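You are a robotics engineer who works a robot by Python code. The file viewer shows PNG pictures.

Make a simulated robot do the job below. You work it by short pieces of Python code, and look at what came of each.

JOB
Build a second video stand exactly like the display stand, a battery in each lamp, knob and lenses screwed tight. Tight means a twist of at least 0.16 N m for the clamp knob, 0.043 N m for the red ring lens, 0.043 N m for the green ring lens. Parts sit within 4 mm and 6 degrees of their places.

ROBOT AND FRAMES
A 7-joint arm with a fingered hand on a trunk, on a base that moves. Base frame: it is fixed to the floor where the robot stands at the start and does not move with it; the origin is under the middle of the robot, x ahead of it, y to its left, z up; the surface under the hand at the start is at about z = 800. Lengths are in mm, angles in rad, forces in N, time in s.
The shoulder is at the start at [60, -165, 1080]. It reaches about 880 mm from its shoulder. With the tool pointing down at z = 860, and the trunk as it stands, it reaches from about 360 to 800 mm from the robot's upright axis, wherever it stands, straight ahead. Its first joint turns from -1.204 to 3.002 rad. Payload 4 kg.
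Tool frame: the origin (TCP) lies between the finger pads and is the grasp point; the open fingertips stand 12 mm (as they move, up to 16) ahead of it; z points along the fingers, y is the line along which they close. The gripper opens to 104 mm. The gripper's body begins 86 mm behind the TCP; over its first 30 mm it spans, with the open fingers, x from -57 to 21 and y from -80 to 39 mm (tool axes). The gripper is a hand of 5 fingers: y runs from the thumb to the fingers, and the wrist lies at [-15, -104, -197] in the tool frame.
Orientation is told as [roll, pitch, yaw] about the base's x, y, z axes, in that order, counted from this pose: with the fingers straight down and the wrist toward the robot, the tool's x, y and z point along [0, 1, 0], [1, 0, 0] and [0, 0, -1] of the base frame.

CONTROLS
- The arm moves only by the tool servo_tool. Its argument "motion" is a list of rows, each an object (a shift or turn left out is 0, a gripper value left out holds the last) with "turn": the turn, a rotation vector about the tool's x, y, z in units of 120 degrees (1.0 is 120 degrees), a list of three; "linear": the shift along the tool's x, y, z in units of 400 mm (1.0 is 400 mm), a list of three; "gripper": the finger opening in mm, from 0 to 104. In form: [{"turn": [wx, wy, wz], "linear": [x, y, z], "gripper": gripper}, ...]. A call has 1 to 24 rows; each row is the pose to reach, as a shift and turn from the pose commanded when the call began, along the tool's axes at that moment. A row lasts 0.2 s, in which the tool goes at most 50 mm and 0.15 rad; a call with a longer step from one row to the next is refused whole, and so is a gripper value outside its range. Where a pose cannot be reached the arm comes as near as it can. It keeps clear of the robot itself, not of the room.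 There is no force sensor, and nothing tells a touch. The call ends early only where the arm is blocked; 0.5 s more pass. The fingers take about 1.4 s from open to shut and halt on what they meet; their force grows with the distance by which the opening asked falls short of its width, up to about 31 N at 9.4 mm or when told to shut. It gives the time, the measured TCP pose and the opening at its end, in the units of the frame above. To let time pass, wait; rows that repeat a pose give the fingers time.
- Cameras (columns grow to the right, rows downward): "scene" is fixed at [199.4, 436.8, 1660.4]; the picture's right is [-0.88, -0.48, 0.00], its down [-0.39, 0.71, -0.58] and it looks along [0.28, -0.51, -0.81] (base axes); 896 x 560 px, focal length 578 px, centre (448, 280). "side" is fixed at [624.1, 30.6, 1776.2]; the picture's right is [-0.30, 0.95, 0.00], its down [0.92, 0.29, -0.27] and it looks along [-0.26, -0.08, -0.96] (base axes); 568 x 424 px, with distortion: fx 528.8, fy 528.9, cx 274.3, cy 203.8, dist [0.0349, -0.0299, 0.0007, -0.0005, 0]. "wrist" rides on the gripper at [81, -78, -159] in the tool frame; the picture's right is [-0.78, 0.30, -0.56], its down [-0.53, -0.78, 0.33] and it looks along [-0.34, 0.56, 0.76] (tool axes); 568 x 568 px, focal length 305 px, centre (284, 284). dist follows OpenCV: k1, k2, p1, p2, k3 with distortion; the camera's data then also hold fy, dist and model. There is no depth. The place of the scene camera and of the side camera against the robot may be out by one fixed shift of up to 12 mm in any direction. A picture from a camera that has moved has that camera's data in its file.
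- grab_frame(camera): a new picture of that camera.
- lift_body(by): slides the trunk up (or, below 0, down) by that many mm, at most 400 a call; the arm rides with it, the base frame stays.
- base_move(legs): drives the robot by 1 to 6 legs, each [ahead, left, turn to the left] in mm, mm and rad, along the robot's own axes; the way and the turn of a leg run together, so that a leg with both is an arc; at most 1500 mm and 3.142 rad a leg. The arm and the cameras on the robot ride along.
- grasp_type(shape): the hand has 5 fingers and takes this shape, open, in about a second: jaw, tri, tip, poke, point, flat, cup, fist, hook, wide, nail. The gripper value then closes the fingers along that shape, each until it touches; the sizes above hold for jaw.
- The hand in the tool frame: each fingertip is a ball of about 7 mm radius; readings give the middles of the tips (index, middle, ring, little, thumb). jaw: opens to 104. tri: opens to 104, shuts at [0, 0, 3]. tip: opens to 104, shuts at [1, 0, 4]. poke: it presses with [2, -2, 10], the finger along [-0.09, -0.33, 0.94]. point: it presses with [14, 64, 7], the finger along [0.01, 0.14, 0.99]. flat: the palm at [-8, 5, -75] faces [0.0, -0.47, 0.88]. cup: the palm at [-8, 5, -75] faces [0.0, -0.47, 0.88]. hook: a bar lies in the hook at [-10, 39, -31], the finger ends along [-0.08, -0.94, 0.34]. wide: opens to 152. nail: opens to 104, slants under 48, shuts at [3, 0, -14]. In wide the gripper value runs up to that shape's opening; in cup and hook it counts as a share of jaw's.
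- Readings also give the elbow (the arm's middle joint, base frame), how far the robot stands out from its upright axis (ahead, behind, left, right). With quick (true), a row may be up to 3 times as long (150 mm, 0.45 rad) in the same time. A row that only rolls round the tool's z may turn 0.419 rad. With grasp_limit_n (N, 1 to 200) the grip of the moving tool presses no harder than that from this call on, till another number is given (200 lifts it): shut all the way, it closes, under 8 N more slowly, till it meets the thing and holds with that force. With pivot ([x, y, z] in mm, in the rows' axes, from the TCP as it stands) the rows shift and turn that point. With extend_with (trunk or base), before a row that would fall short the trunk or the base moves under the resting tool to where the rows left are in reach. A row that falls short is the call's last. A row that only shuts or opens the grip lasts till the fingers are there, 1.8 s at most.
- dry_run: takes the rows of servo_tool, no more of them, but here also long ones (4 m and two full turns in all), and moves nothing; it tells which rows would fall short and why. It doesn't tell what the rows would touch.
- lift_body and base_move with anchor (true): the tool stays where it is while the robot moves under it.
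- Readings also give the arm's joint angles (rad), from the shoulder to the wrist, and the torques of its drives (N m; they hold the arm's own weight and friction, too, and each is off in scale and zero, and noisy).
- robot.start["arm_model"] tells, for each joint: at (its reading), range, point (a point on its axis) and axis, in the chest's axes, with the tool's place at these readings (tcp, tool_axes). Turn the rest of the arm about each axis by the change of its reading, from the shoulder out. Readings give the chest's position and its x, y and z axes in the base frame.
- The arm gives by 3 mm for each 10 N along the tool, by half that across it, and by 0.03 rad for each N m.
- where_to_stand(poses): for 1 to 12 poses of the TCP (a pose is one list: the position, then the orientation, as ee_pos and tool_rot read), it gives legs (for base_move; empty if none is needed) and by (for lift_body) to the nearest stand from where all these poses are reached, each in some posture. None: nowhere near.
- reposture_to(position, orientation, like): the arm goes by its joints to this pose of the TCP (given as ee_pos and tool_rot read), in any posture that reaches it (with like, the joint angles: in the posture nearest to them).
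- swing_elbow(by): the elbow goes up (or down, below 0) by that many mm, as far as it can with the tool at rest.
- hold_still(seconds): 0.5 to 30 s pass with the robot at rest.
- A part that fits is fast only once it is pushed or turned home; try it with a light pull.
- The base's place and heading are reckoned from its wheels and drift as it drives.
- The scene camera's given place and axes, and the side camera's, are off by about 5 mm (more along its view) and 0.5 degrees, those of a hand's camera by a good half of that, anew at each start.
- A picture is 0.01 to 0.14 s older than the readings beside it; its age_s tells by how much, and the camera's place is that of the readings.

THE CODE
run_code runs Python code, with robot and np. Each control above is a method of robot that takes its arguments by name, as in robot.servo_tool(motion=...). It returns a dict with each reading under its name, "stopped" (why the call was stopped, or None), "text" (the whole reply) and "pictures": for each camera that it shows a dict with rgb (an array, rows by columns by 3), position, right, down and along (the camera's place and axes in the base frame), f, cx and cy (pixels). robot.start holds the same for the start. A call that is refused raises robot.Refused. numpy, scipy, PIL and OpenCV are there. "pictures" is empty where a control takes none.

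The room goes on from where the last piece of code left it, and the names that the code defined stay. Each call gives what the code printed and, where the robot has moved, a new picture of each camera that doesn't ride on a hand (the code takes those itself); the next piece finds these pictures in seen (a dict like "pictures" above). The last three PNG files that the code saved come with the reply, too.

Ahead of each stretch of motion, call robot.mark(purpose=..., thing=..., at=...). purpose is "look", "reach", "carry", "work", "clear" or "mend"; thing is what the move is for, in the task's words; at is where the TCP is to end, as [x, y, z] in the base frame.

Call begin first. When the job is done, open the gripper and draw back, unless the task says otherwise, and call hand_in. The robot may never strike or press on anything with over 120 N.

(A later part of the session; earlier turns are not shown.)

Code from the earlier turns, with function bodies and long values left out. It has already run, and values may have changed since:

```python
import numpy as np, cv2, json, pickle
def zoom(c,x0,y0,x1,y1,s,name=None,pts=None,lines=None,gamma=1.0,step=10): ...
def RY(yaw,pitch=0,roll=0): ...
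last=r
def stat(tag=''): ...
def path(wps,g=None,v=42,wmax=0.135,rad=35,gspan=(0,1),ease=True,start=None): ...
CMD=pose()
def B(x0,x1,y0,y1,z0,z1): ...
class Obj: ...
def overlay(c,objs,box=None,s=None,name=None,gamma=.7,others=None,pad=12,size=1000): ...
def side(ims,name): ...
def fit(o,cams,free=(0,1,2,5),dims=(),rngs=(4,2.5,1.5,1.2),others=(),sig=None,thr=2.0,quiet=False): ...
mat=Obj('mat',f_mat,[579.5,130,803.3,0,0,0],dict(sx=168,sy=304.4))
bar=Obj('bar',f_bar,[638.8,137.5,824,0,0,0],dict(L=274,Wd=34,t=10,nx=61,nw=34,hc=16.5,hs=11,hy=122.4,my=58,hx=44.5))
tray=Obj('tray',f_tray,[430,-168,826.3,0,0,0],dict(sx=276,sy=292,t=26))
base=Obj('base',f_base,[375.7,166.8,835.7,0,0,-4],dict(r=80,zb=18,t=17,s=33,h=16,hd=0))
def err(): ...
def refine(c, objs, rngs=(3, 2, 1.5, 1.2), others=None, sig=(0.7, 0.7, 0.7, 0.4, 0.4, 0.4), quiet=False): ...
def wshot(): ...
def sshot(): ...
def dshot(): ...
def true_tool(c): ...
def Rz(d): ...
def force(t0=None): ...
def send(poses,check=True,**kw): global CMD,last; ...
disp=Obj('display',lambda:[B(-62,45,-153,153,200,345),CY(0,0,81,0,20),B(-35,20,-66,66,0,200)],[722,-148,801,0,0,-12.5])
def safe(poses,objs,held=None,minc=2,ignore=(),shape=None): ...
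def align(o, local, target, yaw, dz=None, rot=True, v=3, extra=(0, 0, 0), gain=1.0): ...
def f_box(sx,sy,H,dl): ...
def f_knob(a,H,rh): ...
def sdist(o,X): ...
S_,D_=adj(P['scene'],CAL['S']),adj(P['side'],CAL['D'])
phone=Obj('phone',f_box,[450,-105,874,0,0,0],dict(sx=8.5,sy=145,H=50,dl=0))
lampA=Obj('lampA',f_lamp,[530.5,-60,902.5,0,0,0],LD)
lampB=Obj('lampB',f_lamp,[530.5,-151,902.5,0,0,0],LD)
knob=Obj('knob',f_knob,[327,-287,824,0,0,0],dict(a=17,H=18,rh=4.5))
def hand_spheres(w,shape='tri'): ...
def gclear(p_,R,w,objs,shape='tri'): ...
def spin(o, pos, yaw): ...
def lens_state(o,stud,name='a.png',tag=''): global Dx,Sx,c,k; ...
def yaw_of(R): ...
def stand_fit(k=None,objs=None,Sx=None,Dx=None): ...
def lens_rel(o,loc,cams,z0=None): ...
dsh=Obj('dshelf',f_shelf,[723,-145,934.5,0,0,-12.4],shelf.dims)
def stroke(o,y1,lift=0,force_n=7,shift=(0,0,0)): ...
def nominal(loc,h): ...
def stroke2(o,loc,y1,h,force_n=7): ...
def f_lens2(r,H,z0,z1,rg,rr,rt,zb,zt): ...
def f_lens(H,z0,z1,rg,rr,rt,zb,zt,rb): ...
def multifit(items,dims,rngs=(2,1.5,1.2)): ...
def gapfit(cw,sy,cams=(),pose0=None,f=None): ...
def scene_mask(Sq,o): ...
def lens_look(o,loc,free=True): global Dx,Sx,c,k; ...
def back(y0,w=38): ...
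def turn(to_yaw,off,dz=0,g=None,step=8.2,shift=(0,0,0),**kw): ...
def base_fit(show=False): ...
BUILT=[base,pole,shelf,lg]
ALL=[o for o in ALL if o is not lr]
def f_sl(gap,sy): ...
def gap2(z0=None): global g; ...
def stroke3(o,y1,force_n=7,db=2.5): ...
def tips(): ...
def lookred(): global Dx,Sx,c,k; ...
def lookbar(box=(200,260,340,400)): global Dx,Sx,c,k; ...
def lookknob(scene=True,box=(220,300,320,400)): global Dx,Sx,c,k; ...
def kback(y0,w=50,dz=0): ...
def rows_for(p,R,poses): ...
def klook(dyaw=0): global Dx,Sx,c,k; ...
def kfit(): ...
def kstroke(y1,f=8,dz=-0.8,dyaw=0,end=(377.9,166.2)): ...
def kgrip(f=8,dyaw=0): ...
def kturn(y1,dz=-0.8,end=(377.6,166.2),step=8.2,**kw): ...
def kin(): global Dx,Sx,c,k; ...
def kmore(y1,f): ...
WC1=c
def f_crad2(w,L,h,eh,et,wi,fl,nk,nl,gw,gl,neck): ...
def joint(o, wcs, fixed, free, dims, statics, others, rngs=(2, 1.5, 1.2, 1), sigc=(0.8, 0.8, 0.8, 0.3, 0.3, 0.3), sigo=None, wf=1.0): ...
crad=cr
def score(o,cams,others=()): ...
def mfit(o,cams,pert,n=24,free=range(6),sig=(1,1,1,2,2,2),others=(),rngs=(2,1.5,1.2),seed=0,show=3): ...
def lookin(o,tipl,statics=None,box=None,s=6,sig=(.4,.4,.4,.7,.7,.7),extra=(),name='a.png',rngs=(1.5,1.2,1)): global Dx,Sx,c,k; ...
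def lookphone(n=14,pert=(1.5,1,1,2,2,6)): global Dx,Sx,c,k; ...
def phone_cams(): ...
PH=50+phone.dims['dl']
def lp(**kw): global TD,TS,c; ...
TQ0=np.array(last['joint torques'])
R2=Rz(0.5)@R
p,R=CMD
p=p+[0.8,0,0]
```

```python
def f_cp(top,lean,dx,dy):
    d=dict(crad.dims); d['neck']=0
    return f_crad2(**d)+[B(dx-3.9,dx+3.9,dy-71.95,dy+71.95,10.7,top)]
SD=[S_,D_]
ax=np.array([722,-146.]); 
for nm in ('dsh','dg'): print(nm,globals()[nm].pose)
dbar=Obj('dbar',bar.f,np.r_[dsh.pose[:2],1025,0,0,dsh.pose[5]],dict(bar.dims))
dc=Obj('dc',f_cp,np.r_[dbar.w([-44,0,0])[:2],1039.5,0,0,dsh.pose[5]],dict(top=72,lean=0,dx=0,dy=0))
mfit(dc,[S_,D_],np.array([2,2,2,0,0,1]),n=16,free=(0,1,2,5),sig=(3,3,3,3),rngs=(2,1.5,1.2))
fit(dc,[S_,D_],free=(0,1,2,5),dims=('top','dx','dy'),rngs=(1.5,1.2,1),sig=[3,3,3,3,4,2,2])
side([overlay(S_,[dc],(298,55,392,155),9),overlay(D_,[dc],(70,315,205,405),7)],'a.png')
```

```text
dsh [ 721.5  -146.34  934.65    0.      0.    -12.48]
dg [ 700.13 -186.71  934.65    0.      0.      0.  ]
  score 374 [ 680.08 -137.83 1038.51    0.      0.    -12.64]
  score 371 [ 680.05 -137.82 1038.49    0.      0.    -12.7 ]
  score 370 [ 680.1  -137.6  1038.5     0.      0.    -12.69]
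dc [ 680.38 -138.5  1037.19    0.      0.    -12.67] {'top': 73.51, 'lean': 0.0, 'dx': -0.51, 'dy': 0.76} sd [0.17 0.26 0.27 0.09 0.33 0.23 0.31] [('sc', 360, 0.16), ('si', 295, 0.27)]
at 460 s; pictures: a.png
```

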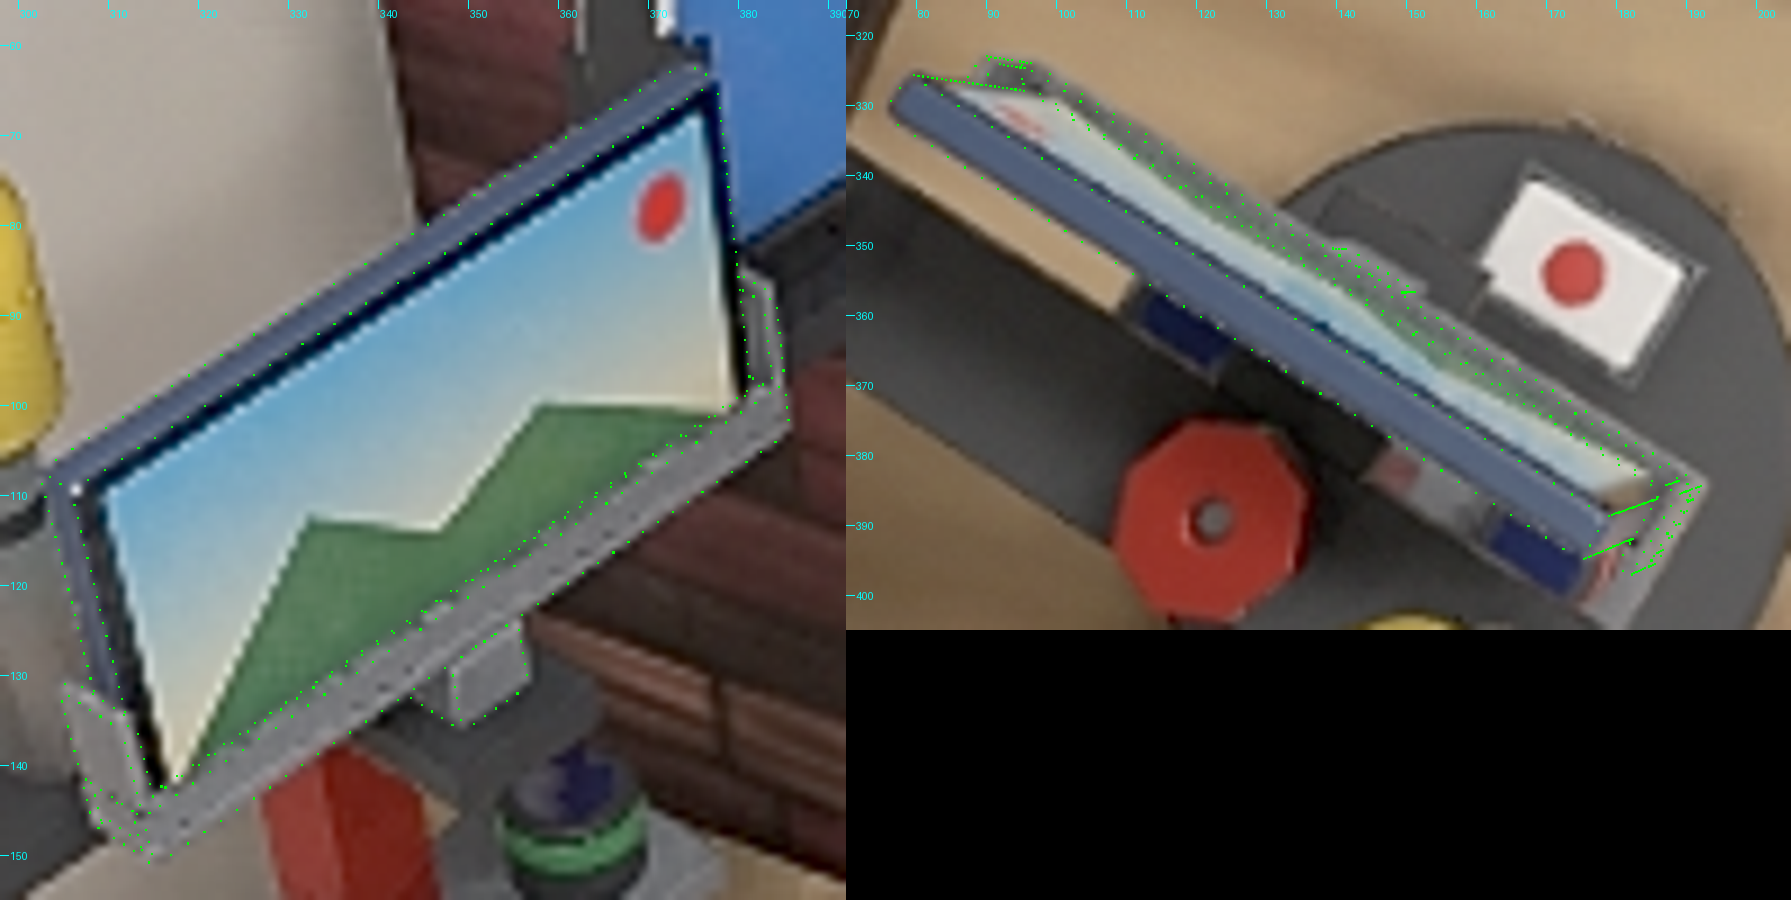

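```python
TQ1=TQ0
align(phone,[0,0,-PH],crad.pose[:2],-6.1,[-1.5,-3.5],v=2); lp(n=10,pert=(.7,.5,1,.5,1,1))
```

```text
correct [-1.29  0.74  0.02] [-0.47 -1.03  0.11]
 t 461.1 pos [ 333.9  174.5 1107.3] rpy [-0.52 -2.81 -3.21] | meas-cmd [ 0.75 -0.32 -1.53] [ 0.39  0.36 -0.18] | open 3.6 elbow [167.1, -143.8, 1327.7]
  score 195 [ 333.88  173.33 1112.57   -0.14    0.41   -6.23]
  score 188 [ 334.14  173.15 1112.21    0.07   -0.23   -5.95]
in hand phone [-1.14 -2.03 -7.3 ] [-0.04  2.29 -3.07]
phone [ 333.46  173.42 1113.27   -0.29   -0.43   -6.37] corners in cradle frame [array([-0.3, 72.1,  6.7]), array([ -1. , -71.9,   7.4])] F [1.59 0.41 0.2 ]
at 461 s; pictures: scene, side, a.png, b.png
```

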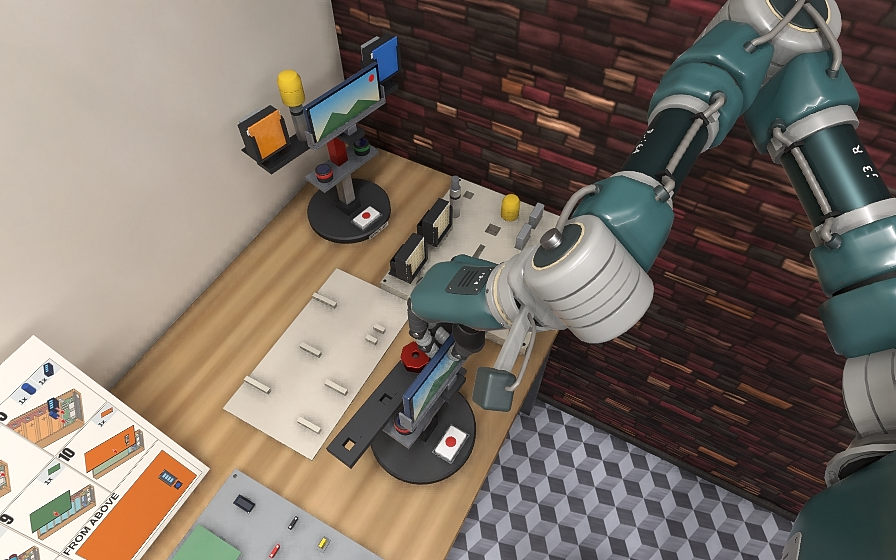

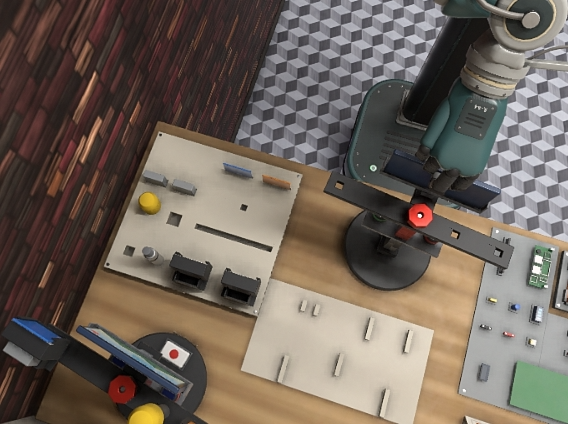

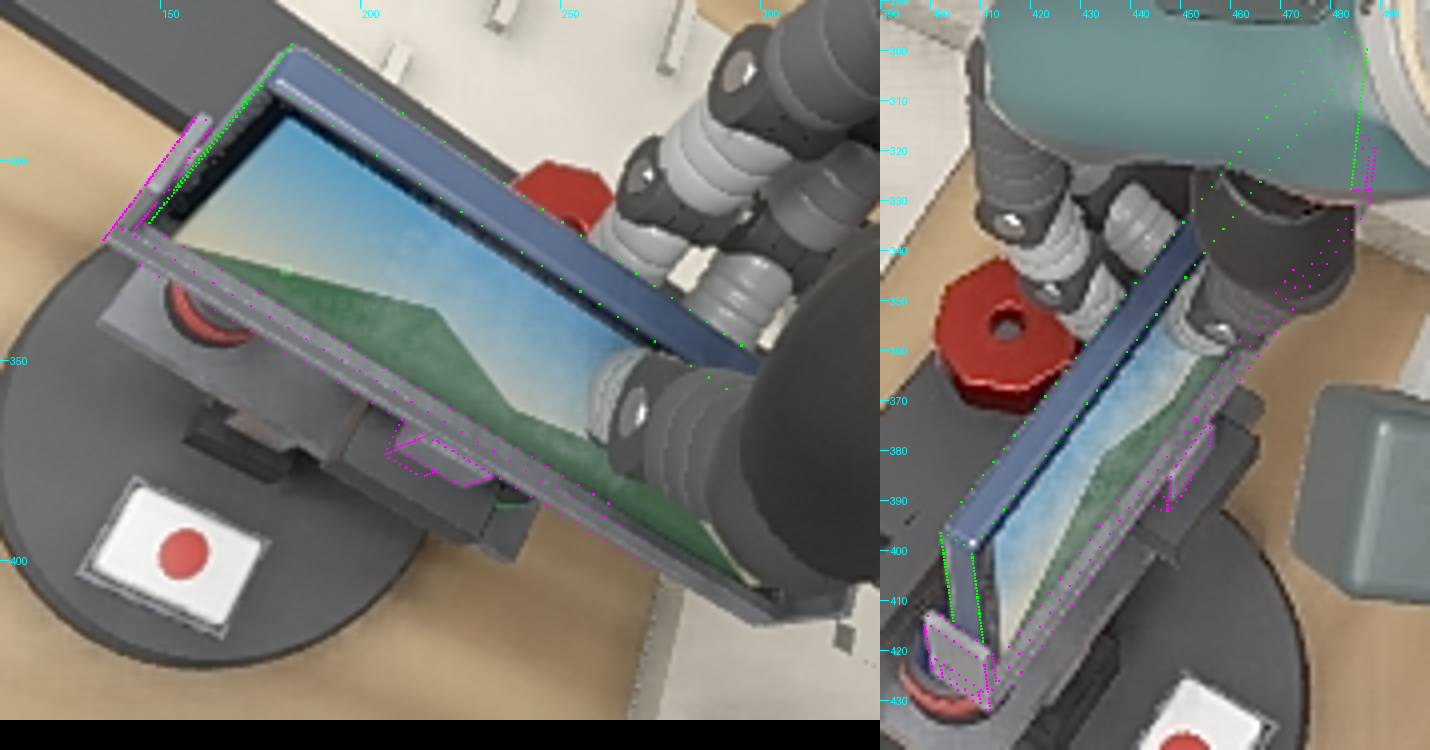

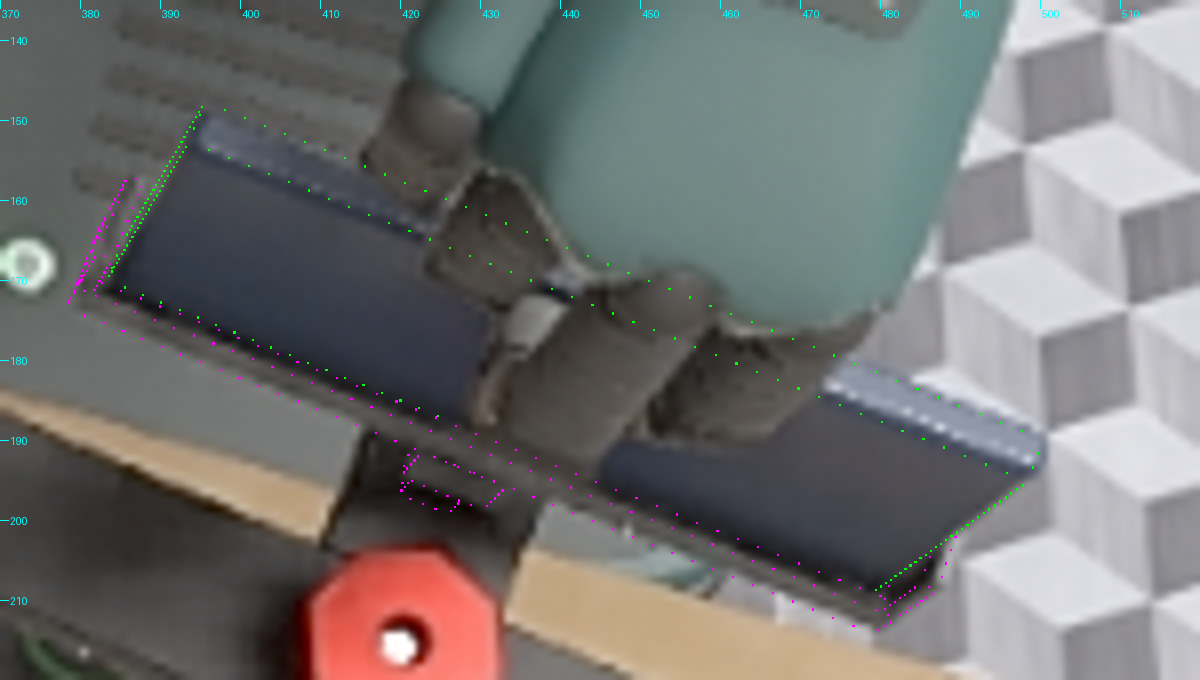

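```python
p,R=CMD; p=p+[0.3,-0.3,0]
for dz in ([-1.5,-3.5],[-6,-8],[-11,-14]):
    send([(p+[0,0,z],R,0) for z in dz],grasp_limit_n=20); print(dz[-1],last['ee_pos'],force())
lp(n=6,pert=(.7,.5,2,.5,1,1))
send([(p+[0,0,z],R,0) for z in (-9,-4,0,2)]); print(last['ee_pos'],force()); phone.inhand=(phone.inhand[0],np.array([-1,-1.3,-6.5])); lp(n=10,pert=(.7,.5,2,.5,1,1))
```

```text
-3.5 [333.6, 174.4, 1106.9] [ 0.01 -0.23  2.88]
-8 [334.8, 175.0, 1106.4] [-1.22 -0.19 11.38]
-14 [335.0, 174.3, 1104.3] [ 0.31 -1.02 19.76]
  score 219 [ 334.18  174.09 1112.99   -0.72   -1.55   -6.11]
  score 200 [ 334.25  174.06 1112.62   -0.65   -0.86   -6.24]
in hand phone [ -0.44  -2.39 -10.3 ] [-0.7   1.57 -2.84]
phone [ 334.17  174.11 1113.07   -0.76   -1.59   -6.09] corners in cradle frame [array([ 1.4, 72.3,  5.9]), array([  1.3, -71.7,   7.8])] F [ 0.31 -1.02 19.76]
[334.1, 174.7, 1108.7] [ 1.97  1.46 -1.39]
  score 232 [ 333.86  174.56 1114.81   -1.27   -1.27   -6.23]
  score 228 [ 334.87  174.41 1113.47   -1.29   -0.56   -5.8 ]
in hand phone [-0.16 -1.99 -8.29] [-1.01  1.56 -2.97]
phone [ 333.96  174.61 1114.89   -1.34   -1.06   -6.18] corners in cradle frame [array([ 0.6, 72.1,  7. ]), array([  0.3, -71.9,  10.4])] F [ 1.97  1.46 -1.39]
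at 465 s; pictures: scene, side, a.png, b.png
```

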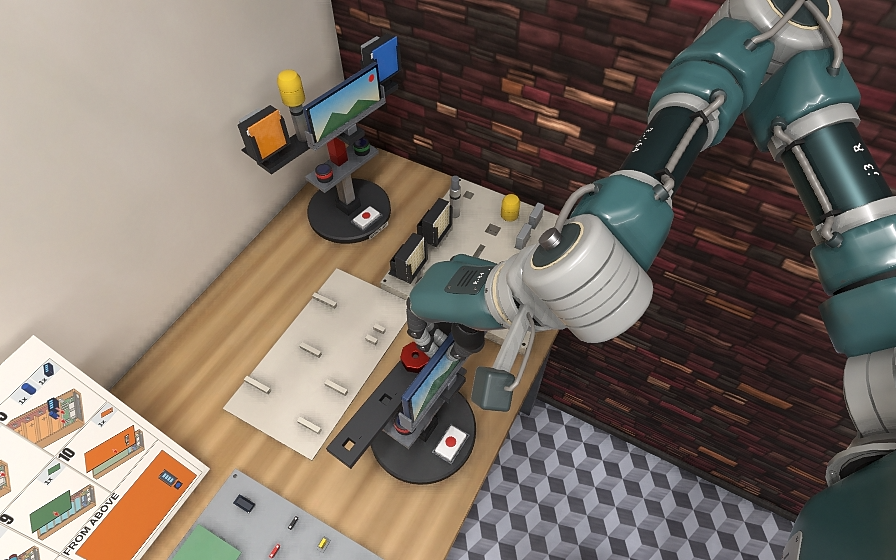

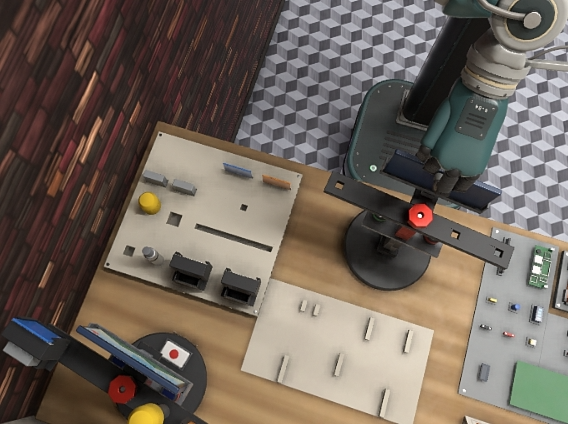

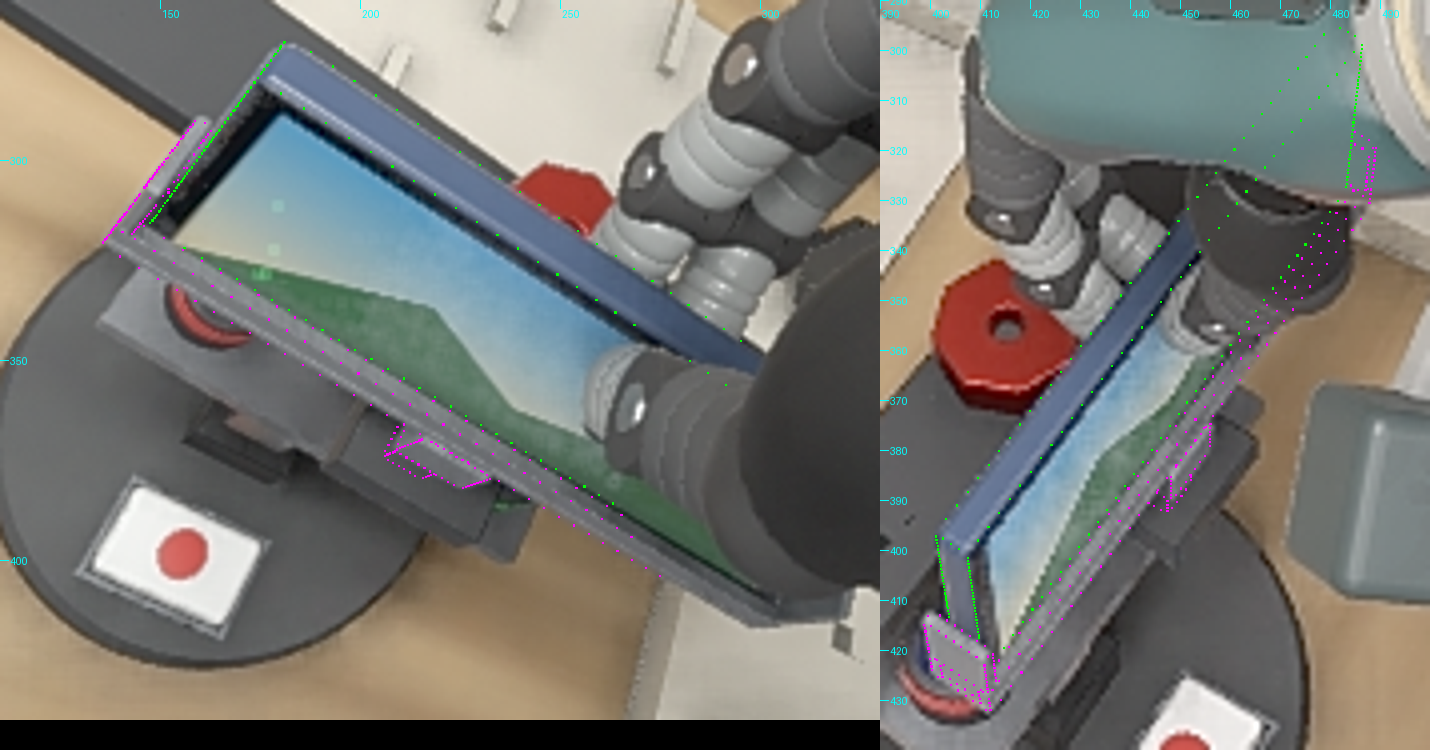

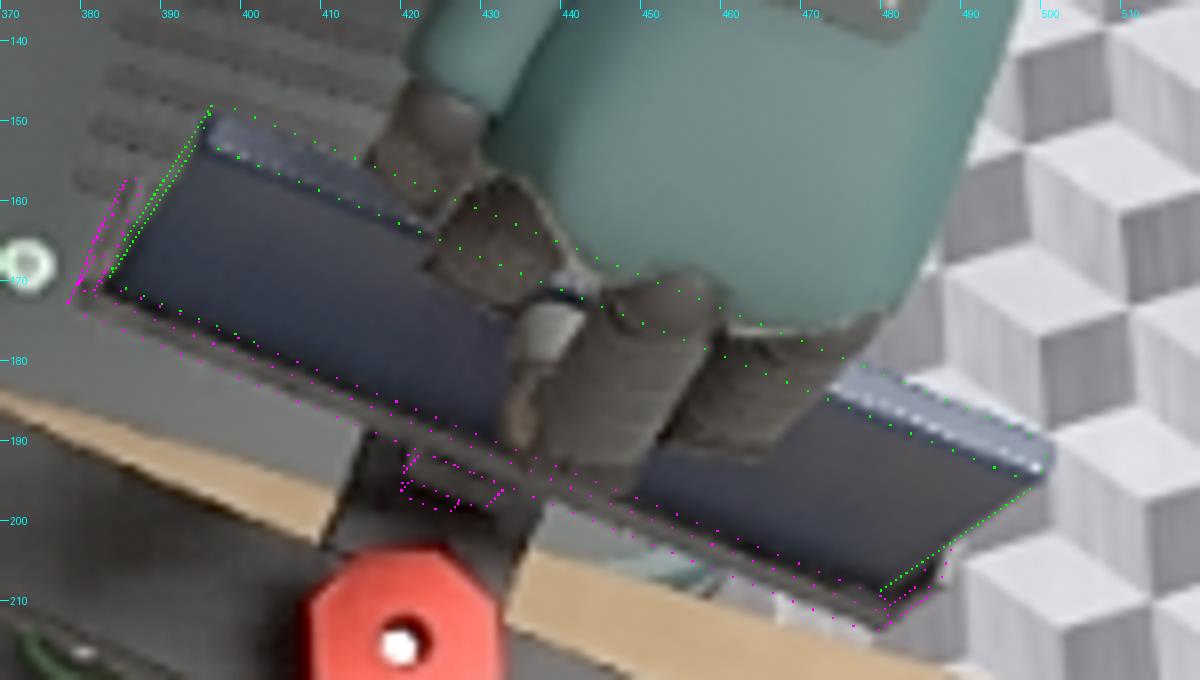

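```python
dc.dims.update(dx=0,dy=0,top=72.5); dc.pose[:]=[680.1,-137.8,1038.3,0,0,-12.65]
for cams,fr in (([S_],(0,1,5)),([S_,D_],(0,1,2,5))):
  for z0 in (1037.5,1038.5,1039.5):
    d2=Obj('dc',f_cp,dc.pose,dict(dc.dims)); d2.pose[2]=z0
    fit(d2,cams,free=fr,dims=('top',),rngs=(1.5,1.2,1),sig=[3]*len(fr)+[4]); print(score(d2,cams))
side([zoom(S_,298,100,338,155,16),zoom(S_,355,55,395,110,16)],'a.png')
zoom(WC1,140,285,200,335,24,'b.png',gamma=.7)
```

```text
dc [ 680.15 -138.17 1037.5     0.      0.    -12.58] {'top': 73.03, 'lean': 0.0, 'dx': 0.0, 'dy': 0.0} sd [0.15 0.22 0.13 0.21] [('sc', 356, 0.17)]
231.80097304294276
dc [ 679.36 -137.31 1038.5     0.      0.    -12.53] {'top': 72.89, 'lean': 0.0, 'dx': 0.0, 'dy': 0.0} sd [0.15 0.22 0.13 0.21] [('sc', 354, 0.16)]
231.1075499247388
dc [ 678.65 -136.53 1039.5     0.      0.    -12.49] {'top': 72.66, 'lean': 0.0, 'dx': 0.0, 'dy': 0.0} sd [0.16 0.21 0.13 0.22] [('sc', 352, 0.17)]
230.60364751591337
dc [ 680.11 -137.74 1037.69    0.      0.    -12.62] {'top': 72.93, 'lean': 0.0, 'dx': 0.0, 'dy': 0.0} sd [0.08 0.17 0.21 0.08 0.23] [('sc', 356, 0.17), ('si', 298, 0.25)]
389.69039520536455
dc [ 680.09 -137.77 1037.74    0.      0.    -12.63] {'top': 72.89, 'lean': 0.0, 'dx': 0.0, 'dy': 0.0} sd [0.08 0.17 0.21 0.08 0.23] [('sc', 347, 0.16), ('si', 293, 0.25)]
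392.101665102217
dc [ 680.09 -137.83 1037.89    0.      0.    -12.63] {'top': 72.72, 'lean': 0.0, 'dx': 0.0, 'dy': 0.0} sd [0.08 0.17 0.22 0.08 0.24] [('sc', 350, 0.18), ('si', 299, 0.26)]
393.0450501586014
at 465 s; pictures: a.png, b.png
```

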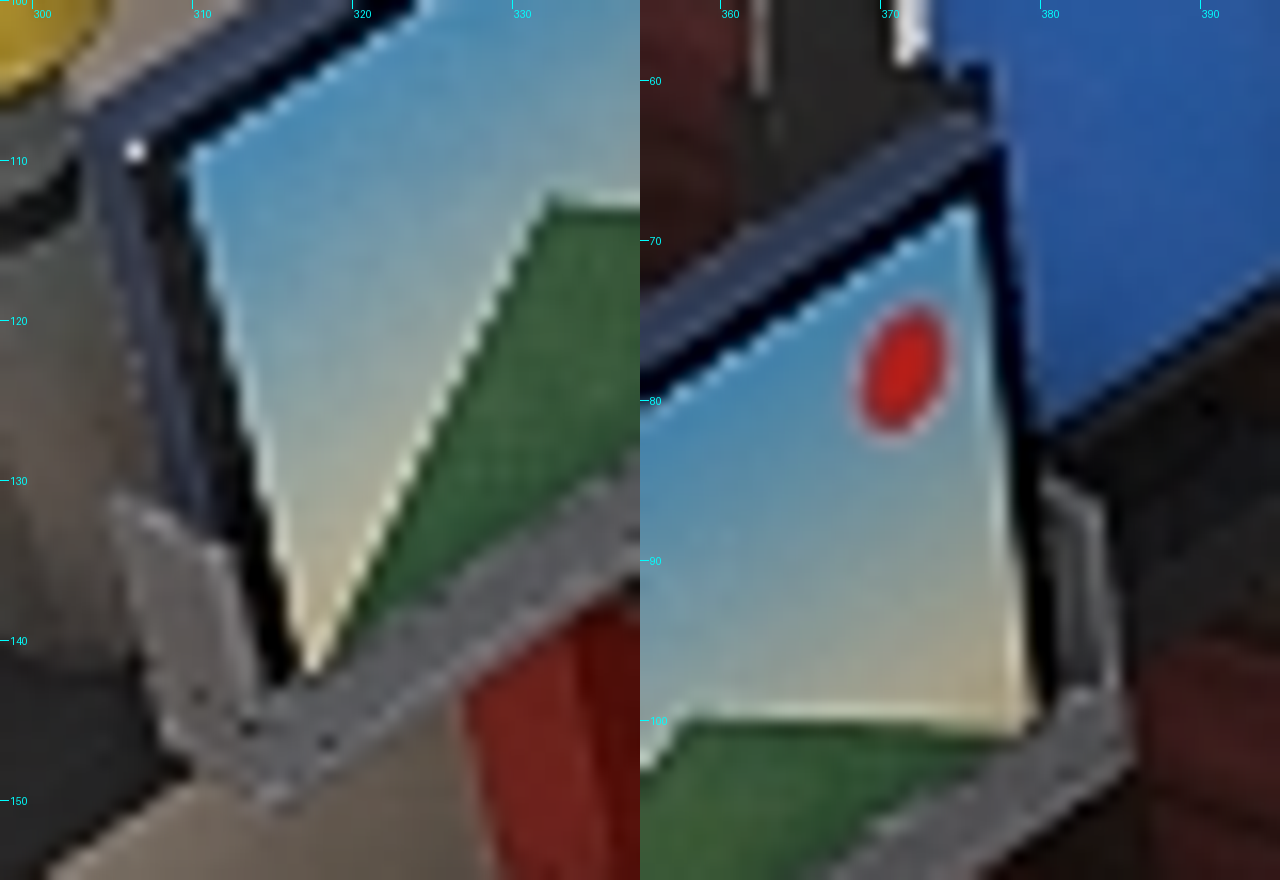

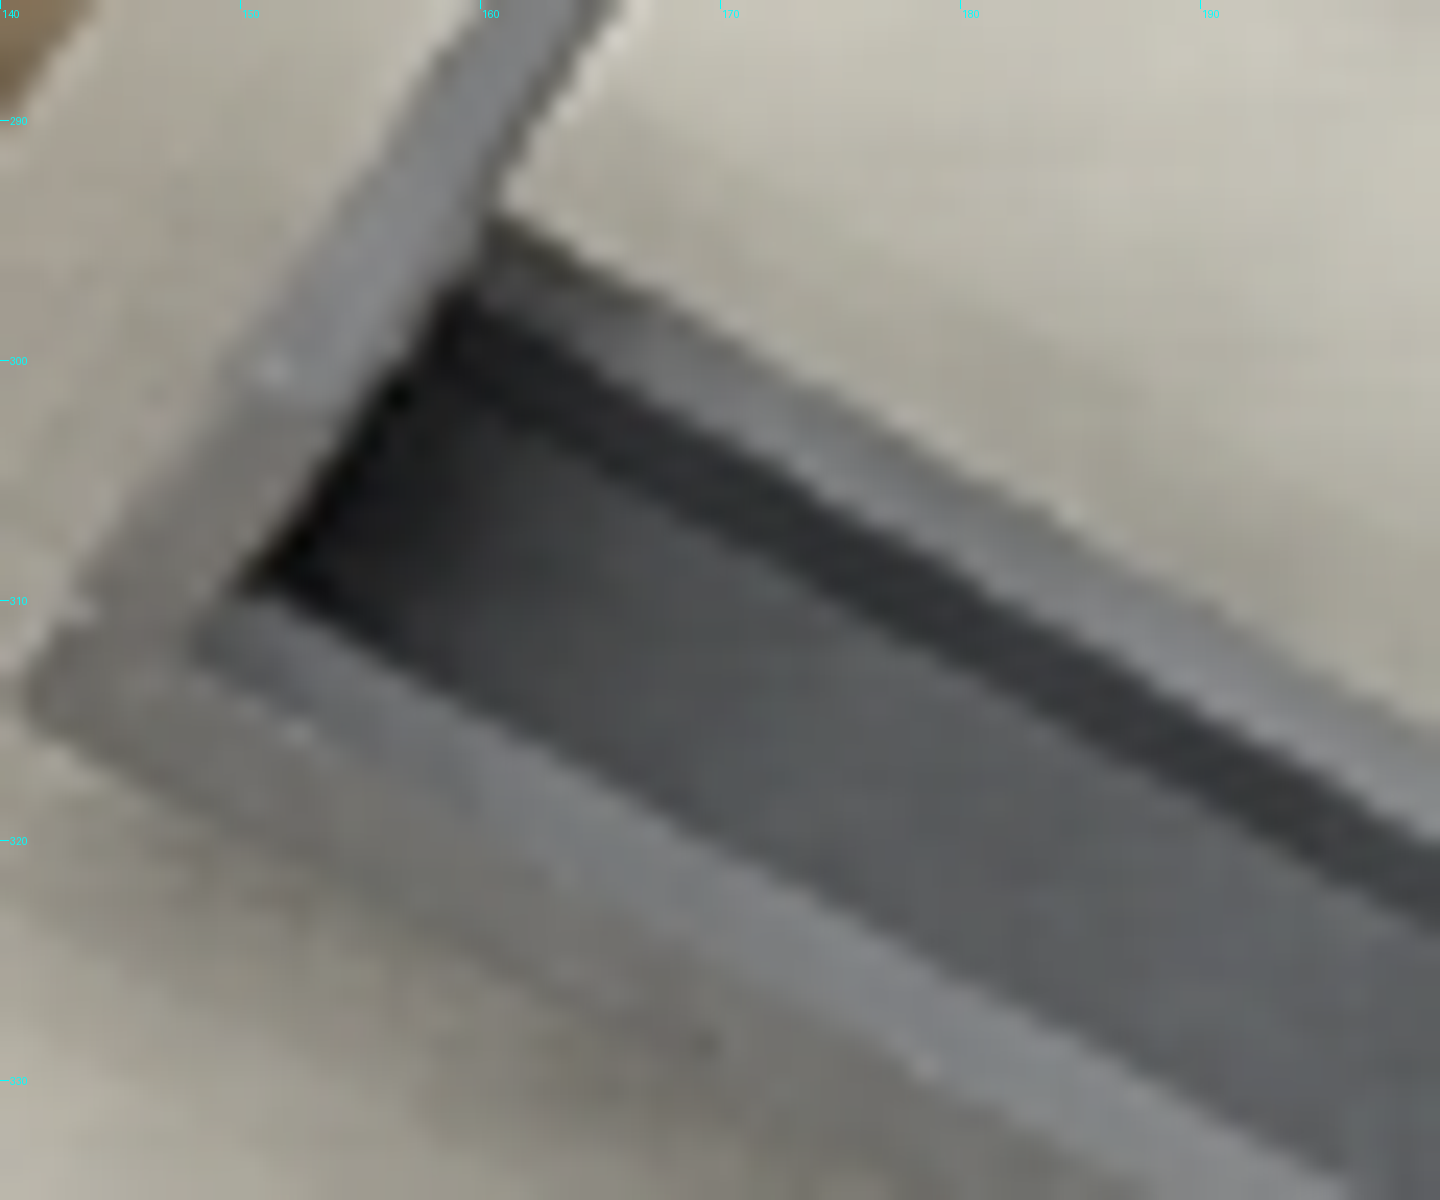

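```python
robot.mark(purpose='clear',thing='phone',at=(CMD[0]+[0,0,45]).tolist())
p,R=CMD; p=p+[0.7,-1.0,0]
send([(p+[0,0,-3],R,0),(p+[0,0,-6.5],R,0)],grasp_limit_n=10); print(last['ee_pos'],force())
send([(CMD[0],R,24)]); tips()
phone.pose[:]=[334.55,172.85,1112,0,0,-6.1]; phone.dims['dl']=17.6; BUILT.append(phone)
c=wshot(); Sx=sshot(); Sx['cam']='scene'; Dx=dshot(); Dx['cam']='side'
k=refine(c,[bar,crad,base,mat],others=BUILT+[mat]); 
ph=Obj('phone',f_box,phone.pose,dict(phone.dims)); mfit(ph,phone_cams(),np.array([1,1,1.5,.3,1.5,.5]),n=16,others=[o for o in BUILT if o is not phone],show=4)
side([overlay(k,[ph,crad],(110,260,330,440),4),overlay(Sx,[ph,crad],(390,290,500,440),5)],'a.png'); overlay(Dx,[ph,crad],(370,135,520,220),8,'b.png')
```

```text
[336.0, 174.2, 1105.4] [-0.14  2.51  5.55]
   tips [  8.8  18.6   3.9  -9.2  19.3   3.7   0.1 -20.1   3.5] open 23.1 torq [11.6, -3.72, 6.56, -2.73, -0.76, -0.1, 0.17]
dp [ 0.72 -0.09 -2.2   0.12  0.17  0.05] [('bar', 169), ('cradle', 227), ('base', 138), ('mat', 58)]
  score 225 [ 333.6   173.85 1112.79   -0.47   -0.83   -6.47]
  score 222 [ 333.67  173.81 1112.69   -0.44   -0.88   -6.43]
  score 222 [ 333.7   173.81 1112.65   -0.44   -0.83   -6.42]
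  score 221 [ 333.7   173.81 1112.65   -0.44   -0.89   -6.42]
at 467 s; pictures: scene, side, a.png, b.png
```

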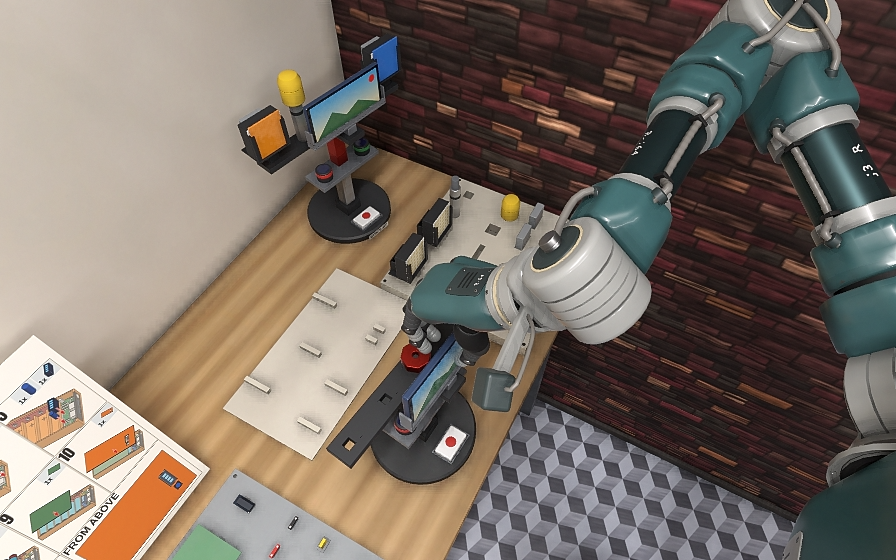

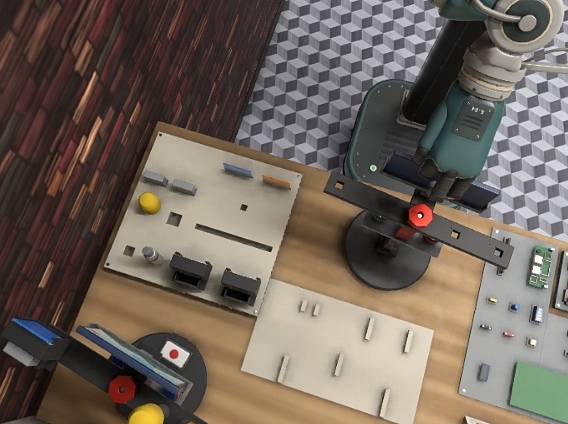

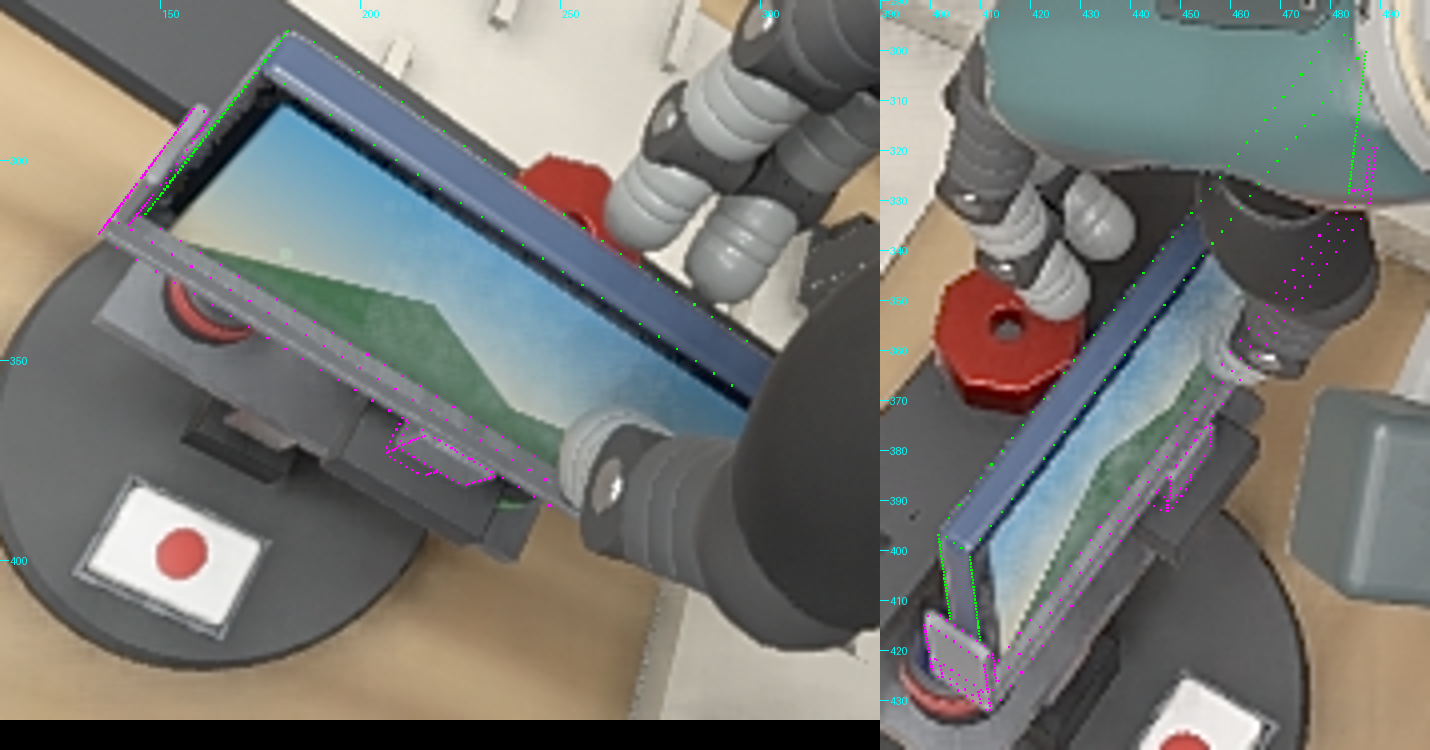

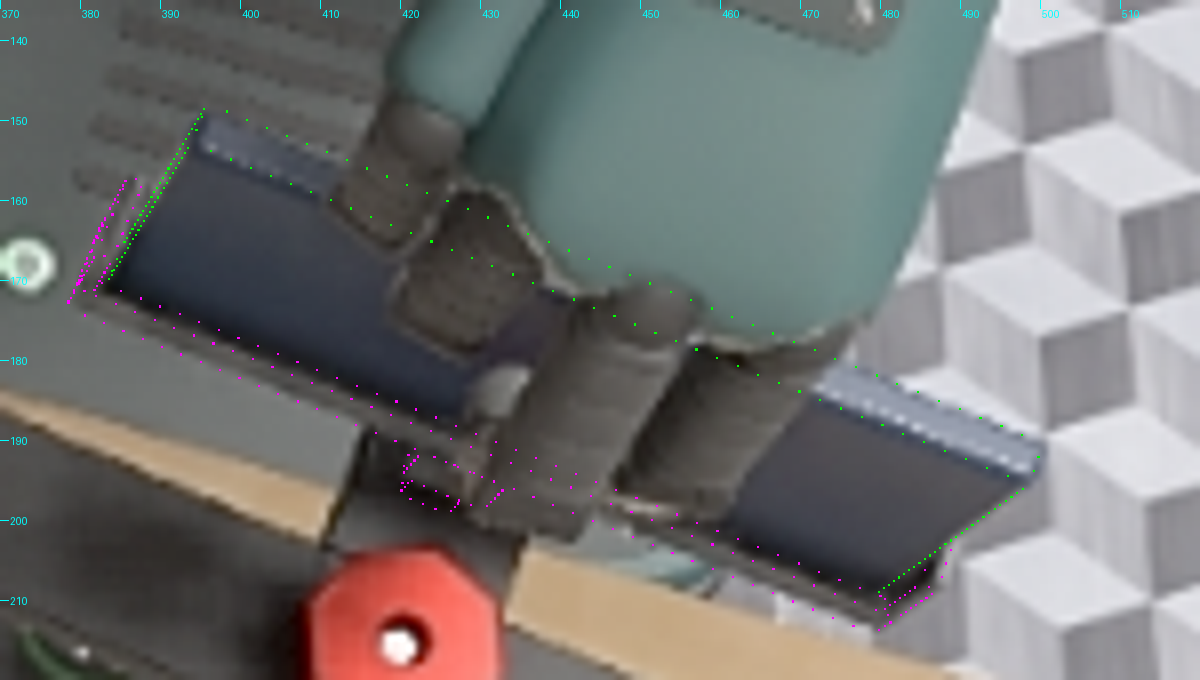

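```python
p0=CMD[0].copy(); GL=np.array([530.8+1.5,-61.0,897.5])
ps=path([(p0+[0,0,45],CMD[1]),(np.array([450,50,1130.]),RY(-2)),(GL+[0,0,110],RY(0)),(GL+[0,0,36],RY(0))],g=38,gspan=(0.2,0.8))
safe(ps,ALL+BUILT+[disp],minc=2)
robot.mark(purpose='reach',thing='lamp',at=GL.tolist())
send(ps); stat(); tips()
c=wshot(); WL1=c; Sx=sshot(); Sx['cam']='scene'; Dx=dshot(); Dx['cam']='side'
k=refine(c,[tray,mat],others=ALL,sig=(.8,.8,.8,.2,.2,.2)); print(true_tool(c)[0],CMD[0])
m2=Obj('mc',f_cp,[334.4,173.0,1039.5,0,0,-6.1],dict(top=73.5,lean=0,dx=0,dy=0))
mfit(m2,[Sx,Dx],np.array([.7,.7,1,0,0,.3]),n=6,free=(0,1,2,5),sig=(3,3,3,3),rngs=(1.5,1.2),others=[bar,knob])
fit(m2,[Sx,Dx],free=(0,1,2,5),dims=('top','dx','dy'),rngs=(1.5,1.2,1),sig=[3,3,3,3,4,2,2],others=[bar,knob])
side([overlay(Sx,[m2],(390,290,500,440),6),overlay(Dx,[m2],(370,135,520,220),7)],'b.png')
overlay(k,[lampA,lampB,tray],(170,250,370,450),5,'a.png')
```

```text
13 rows; clearance {'phone': (7.6, 'tip', 0), 'lampA': (23.7, 'th', 12)}
 t 470.5 pos [534.9 -62.1 928. ] rpy [0.06 0.23 0.  ] | meas-cmd [ 2.6 -1.1 -5.5] [ 0.06  0.23 -0.  ] | open 35.9 elbow [146.4, -185.1, 1228.5]
   tips [  9.5  25.9   4.1  -9.2  25.8   3.2  -0.8 -27.    3. ] open 35.9 torq [14.64, -1.99, 8.52, -1.55, -0.25, 0.56, 0.17]
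dp [ 0.17  1.11 -2.44 -0.24  0.   -0.  ] [('tray', 84), ('mat', 83)]
[534.82 -61.11 925.58] [532.3 -61.  933.5]
  score 451 [ 334.09  173.61 1039.63    0.      0.     -6.14]
  score 450 [ 334.07  173.61 1039.66    0.      0.     -6.15]
  score 450 [ 334.07  173.55 1039.65    0.      0.     -6.16]
mc [ 334.16  173.29 1039.65    0.      0.     -6.11] {'top': 74.21, 'lean': 0.0, 'dx': -0.58, 'dy': 1.0} sd [0.07 0.13 0.19 0.06 0.3  0.1  0.2 ] [('sc', 421, 0.16), ('si', 342, 0.13)]
at 470 s; pictures: scene, side, b.png, a.png
```

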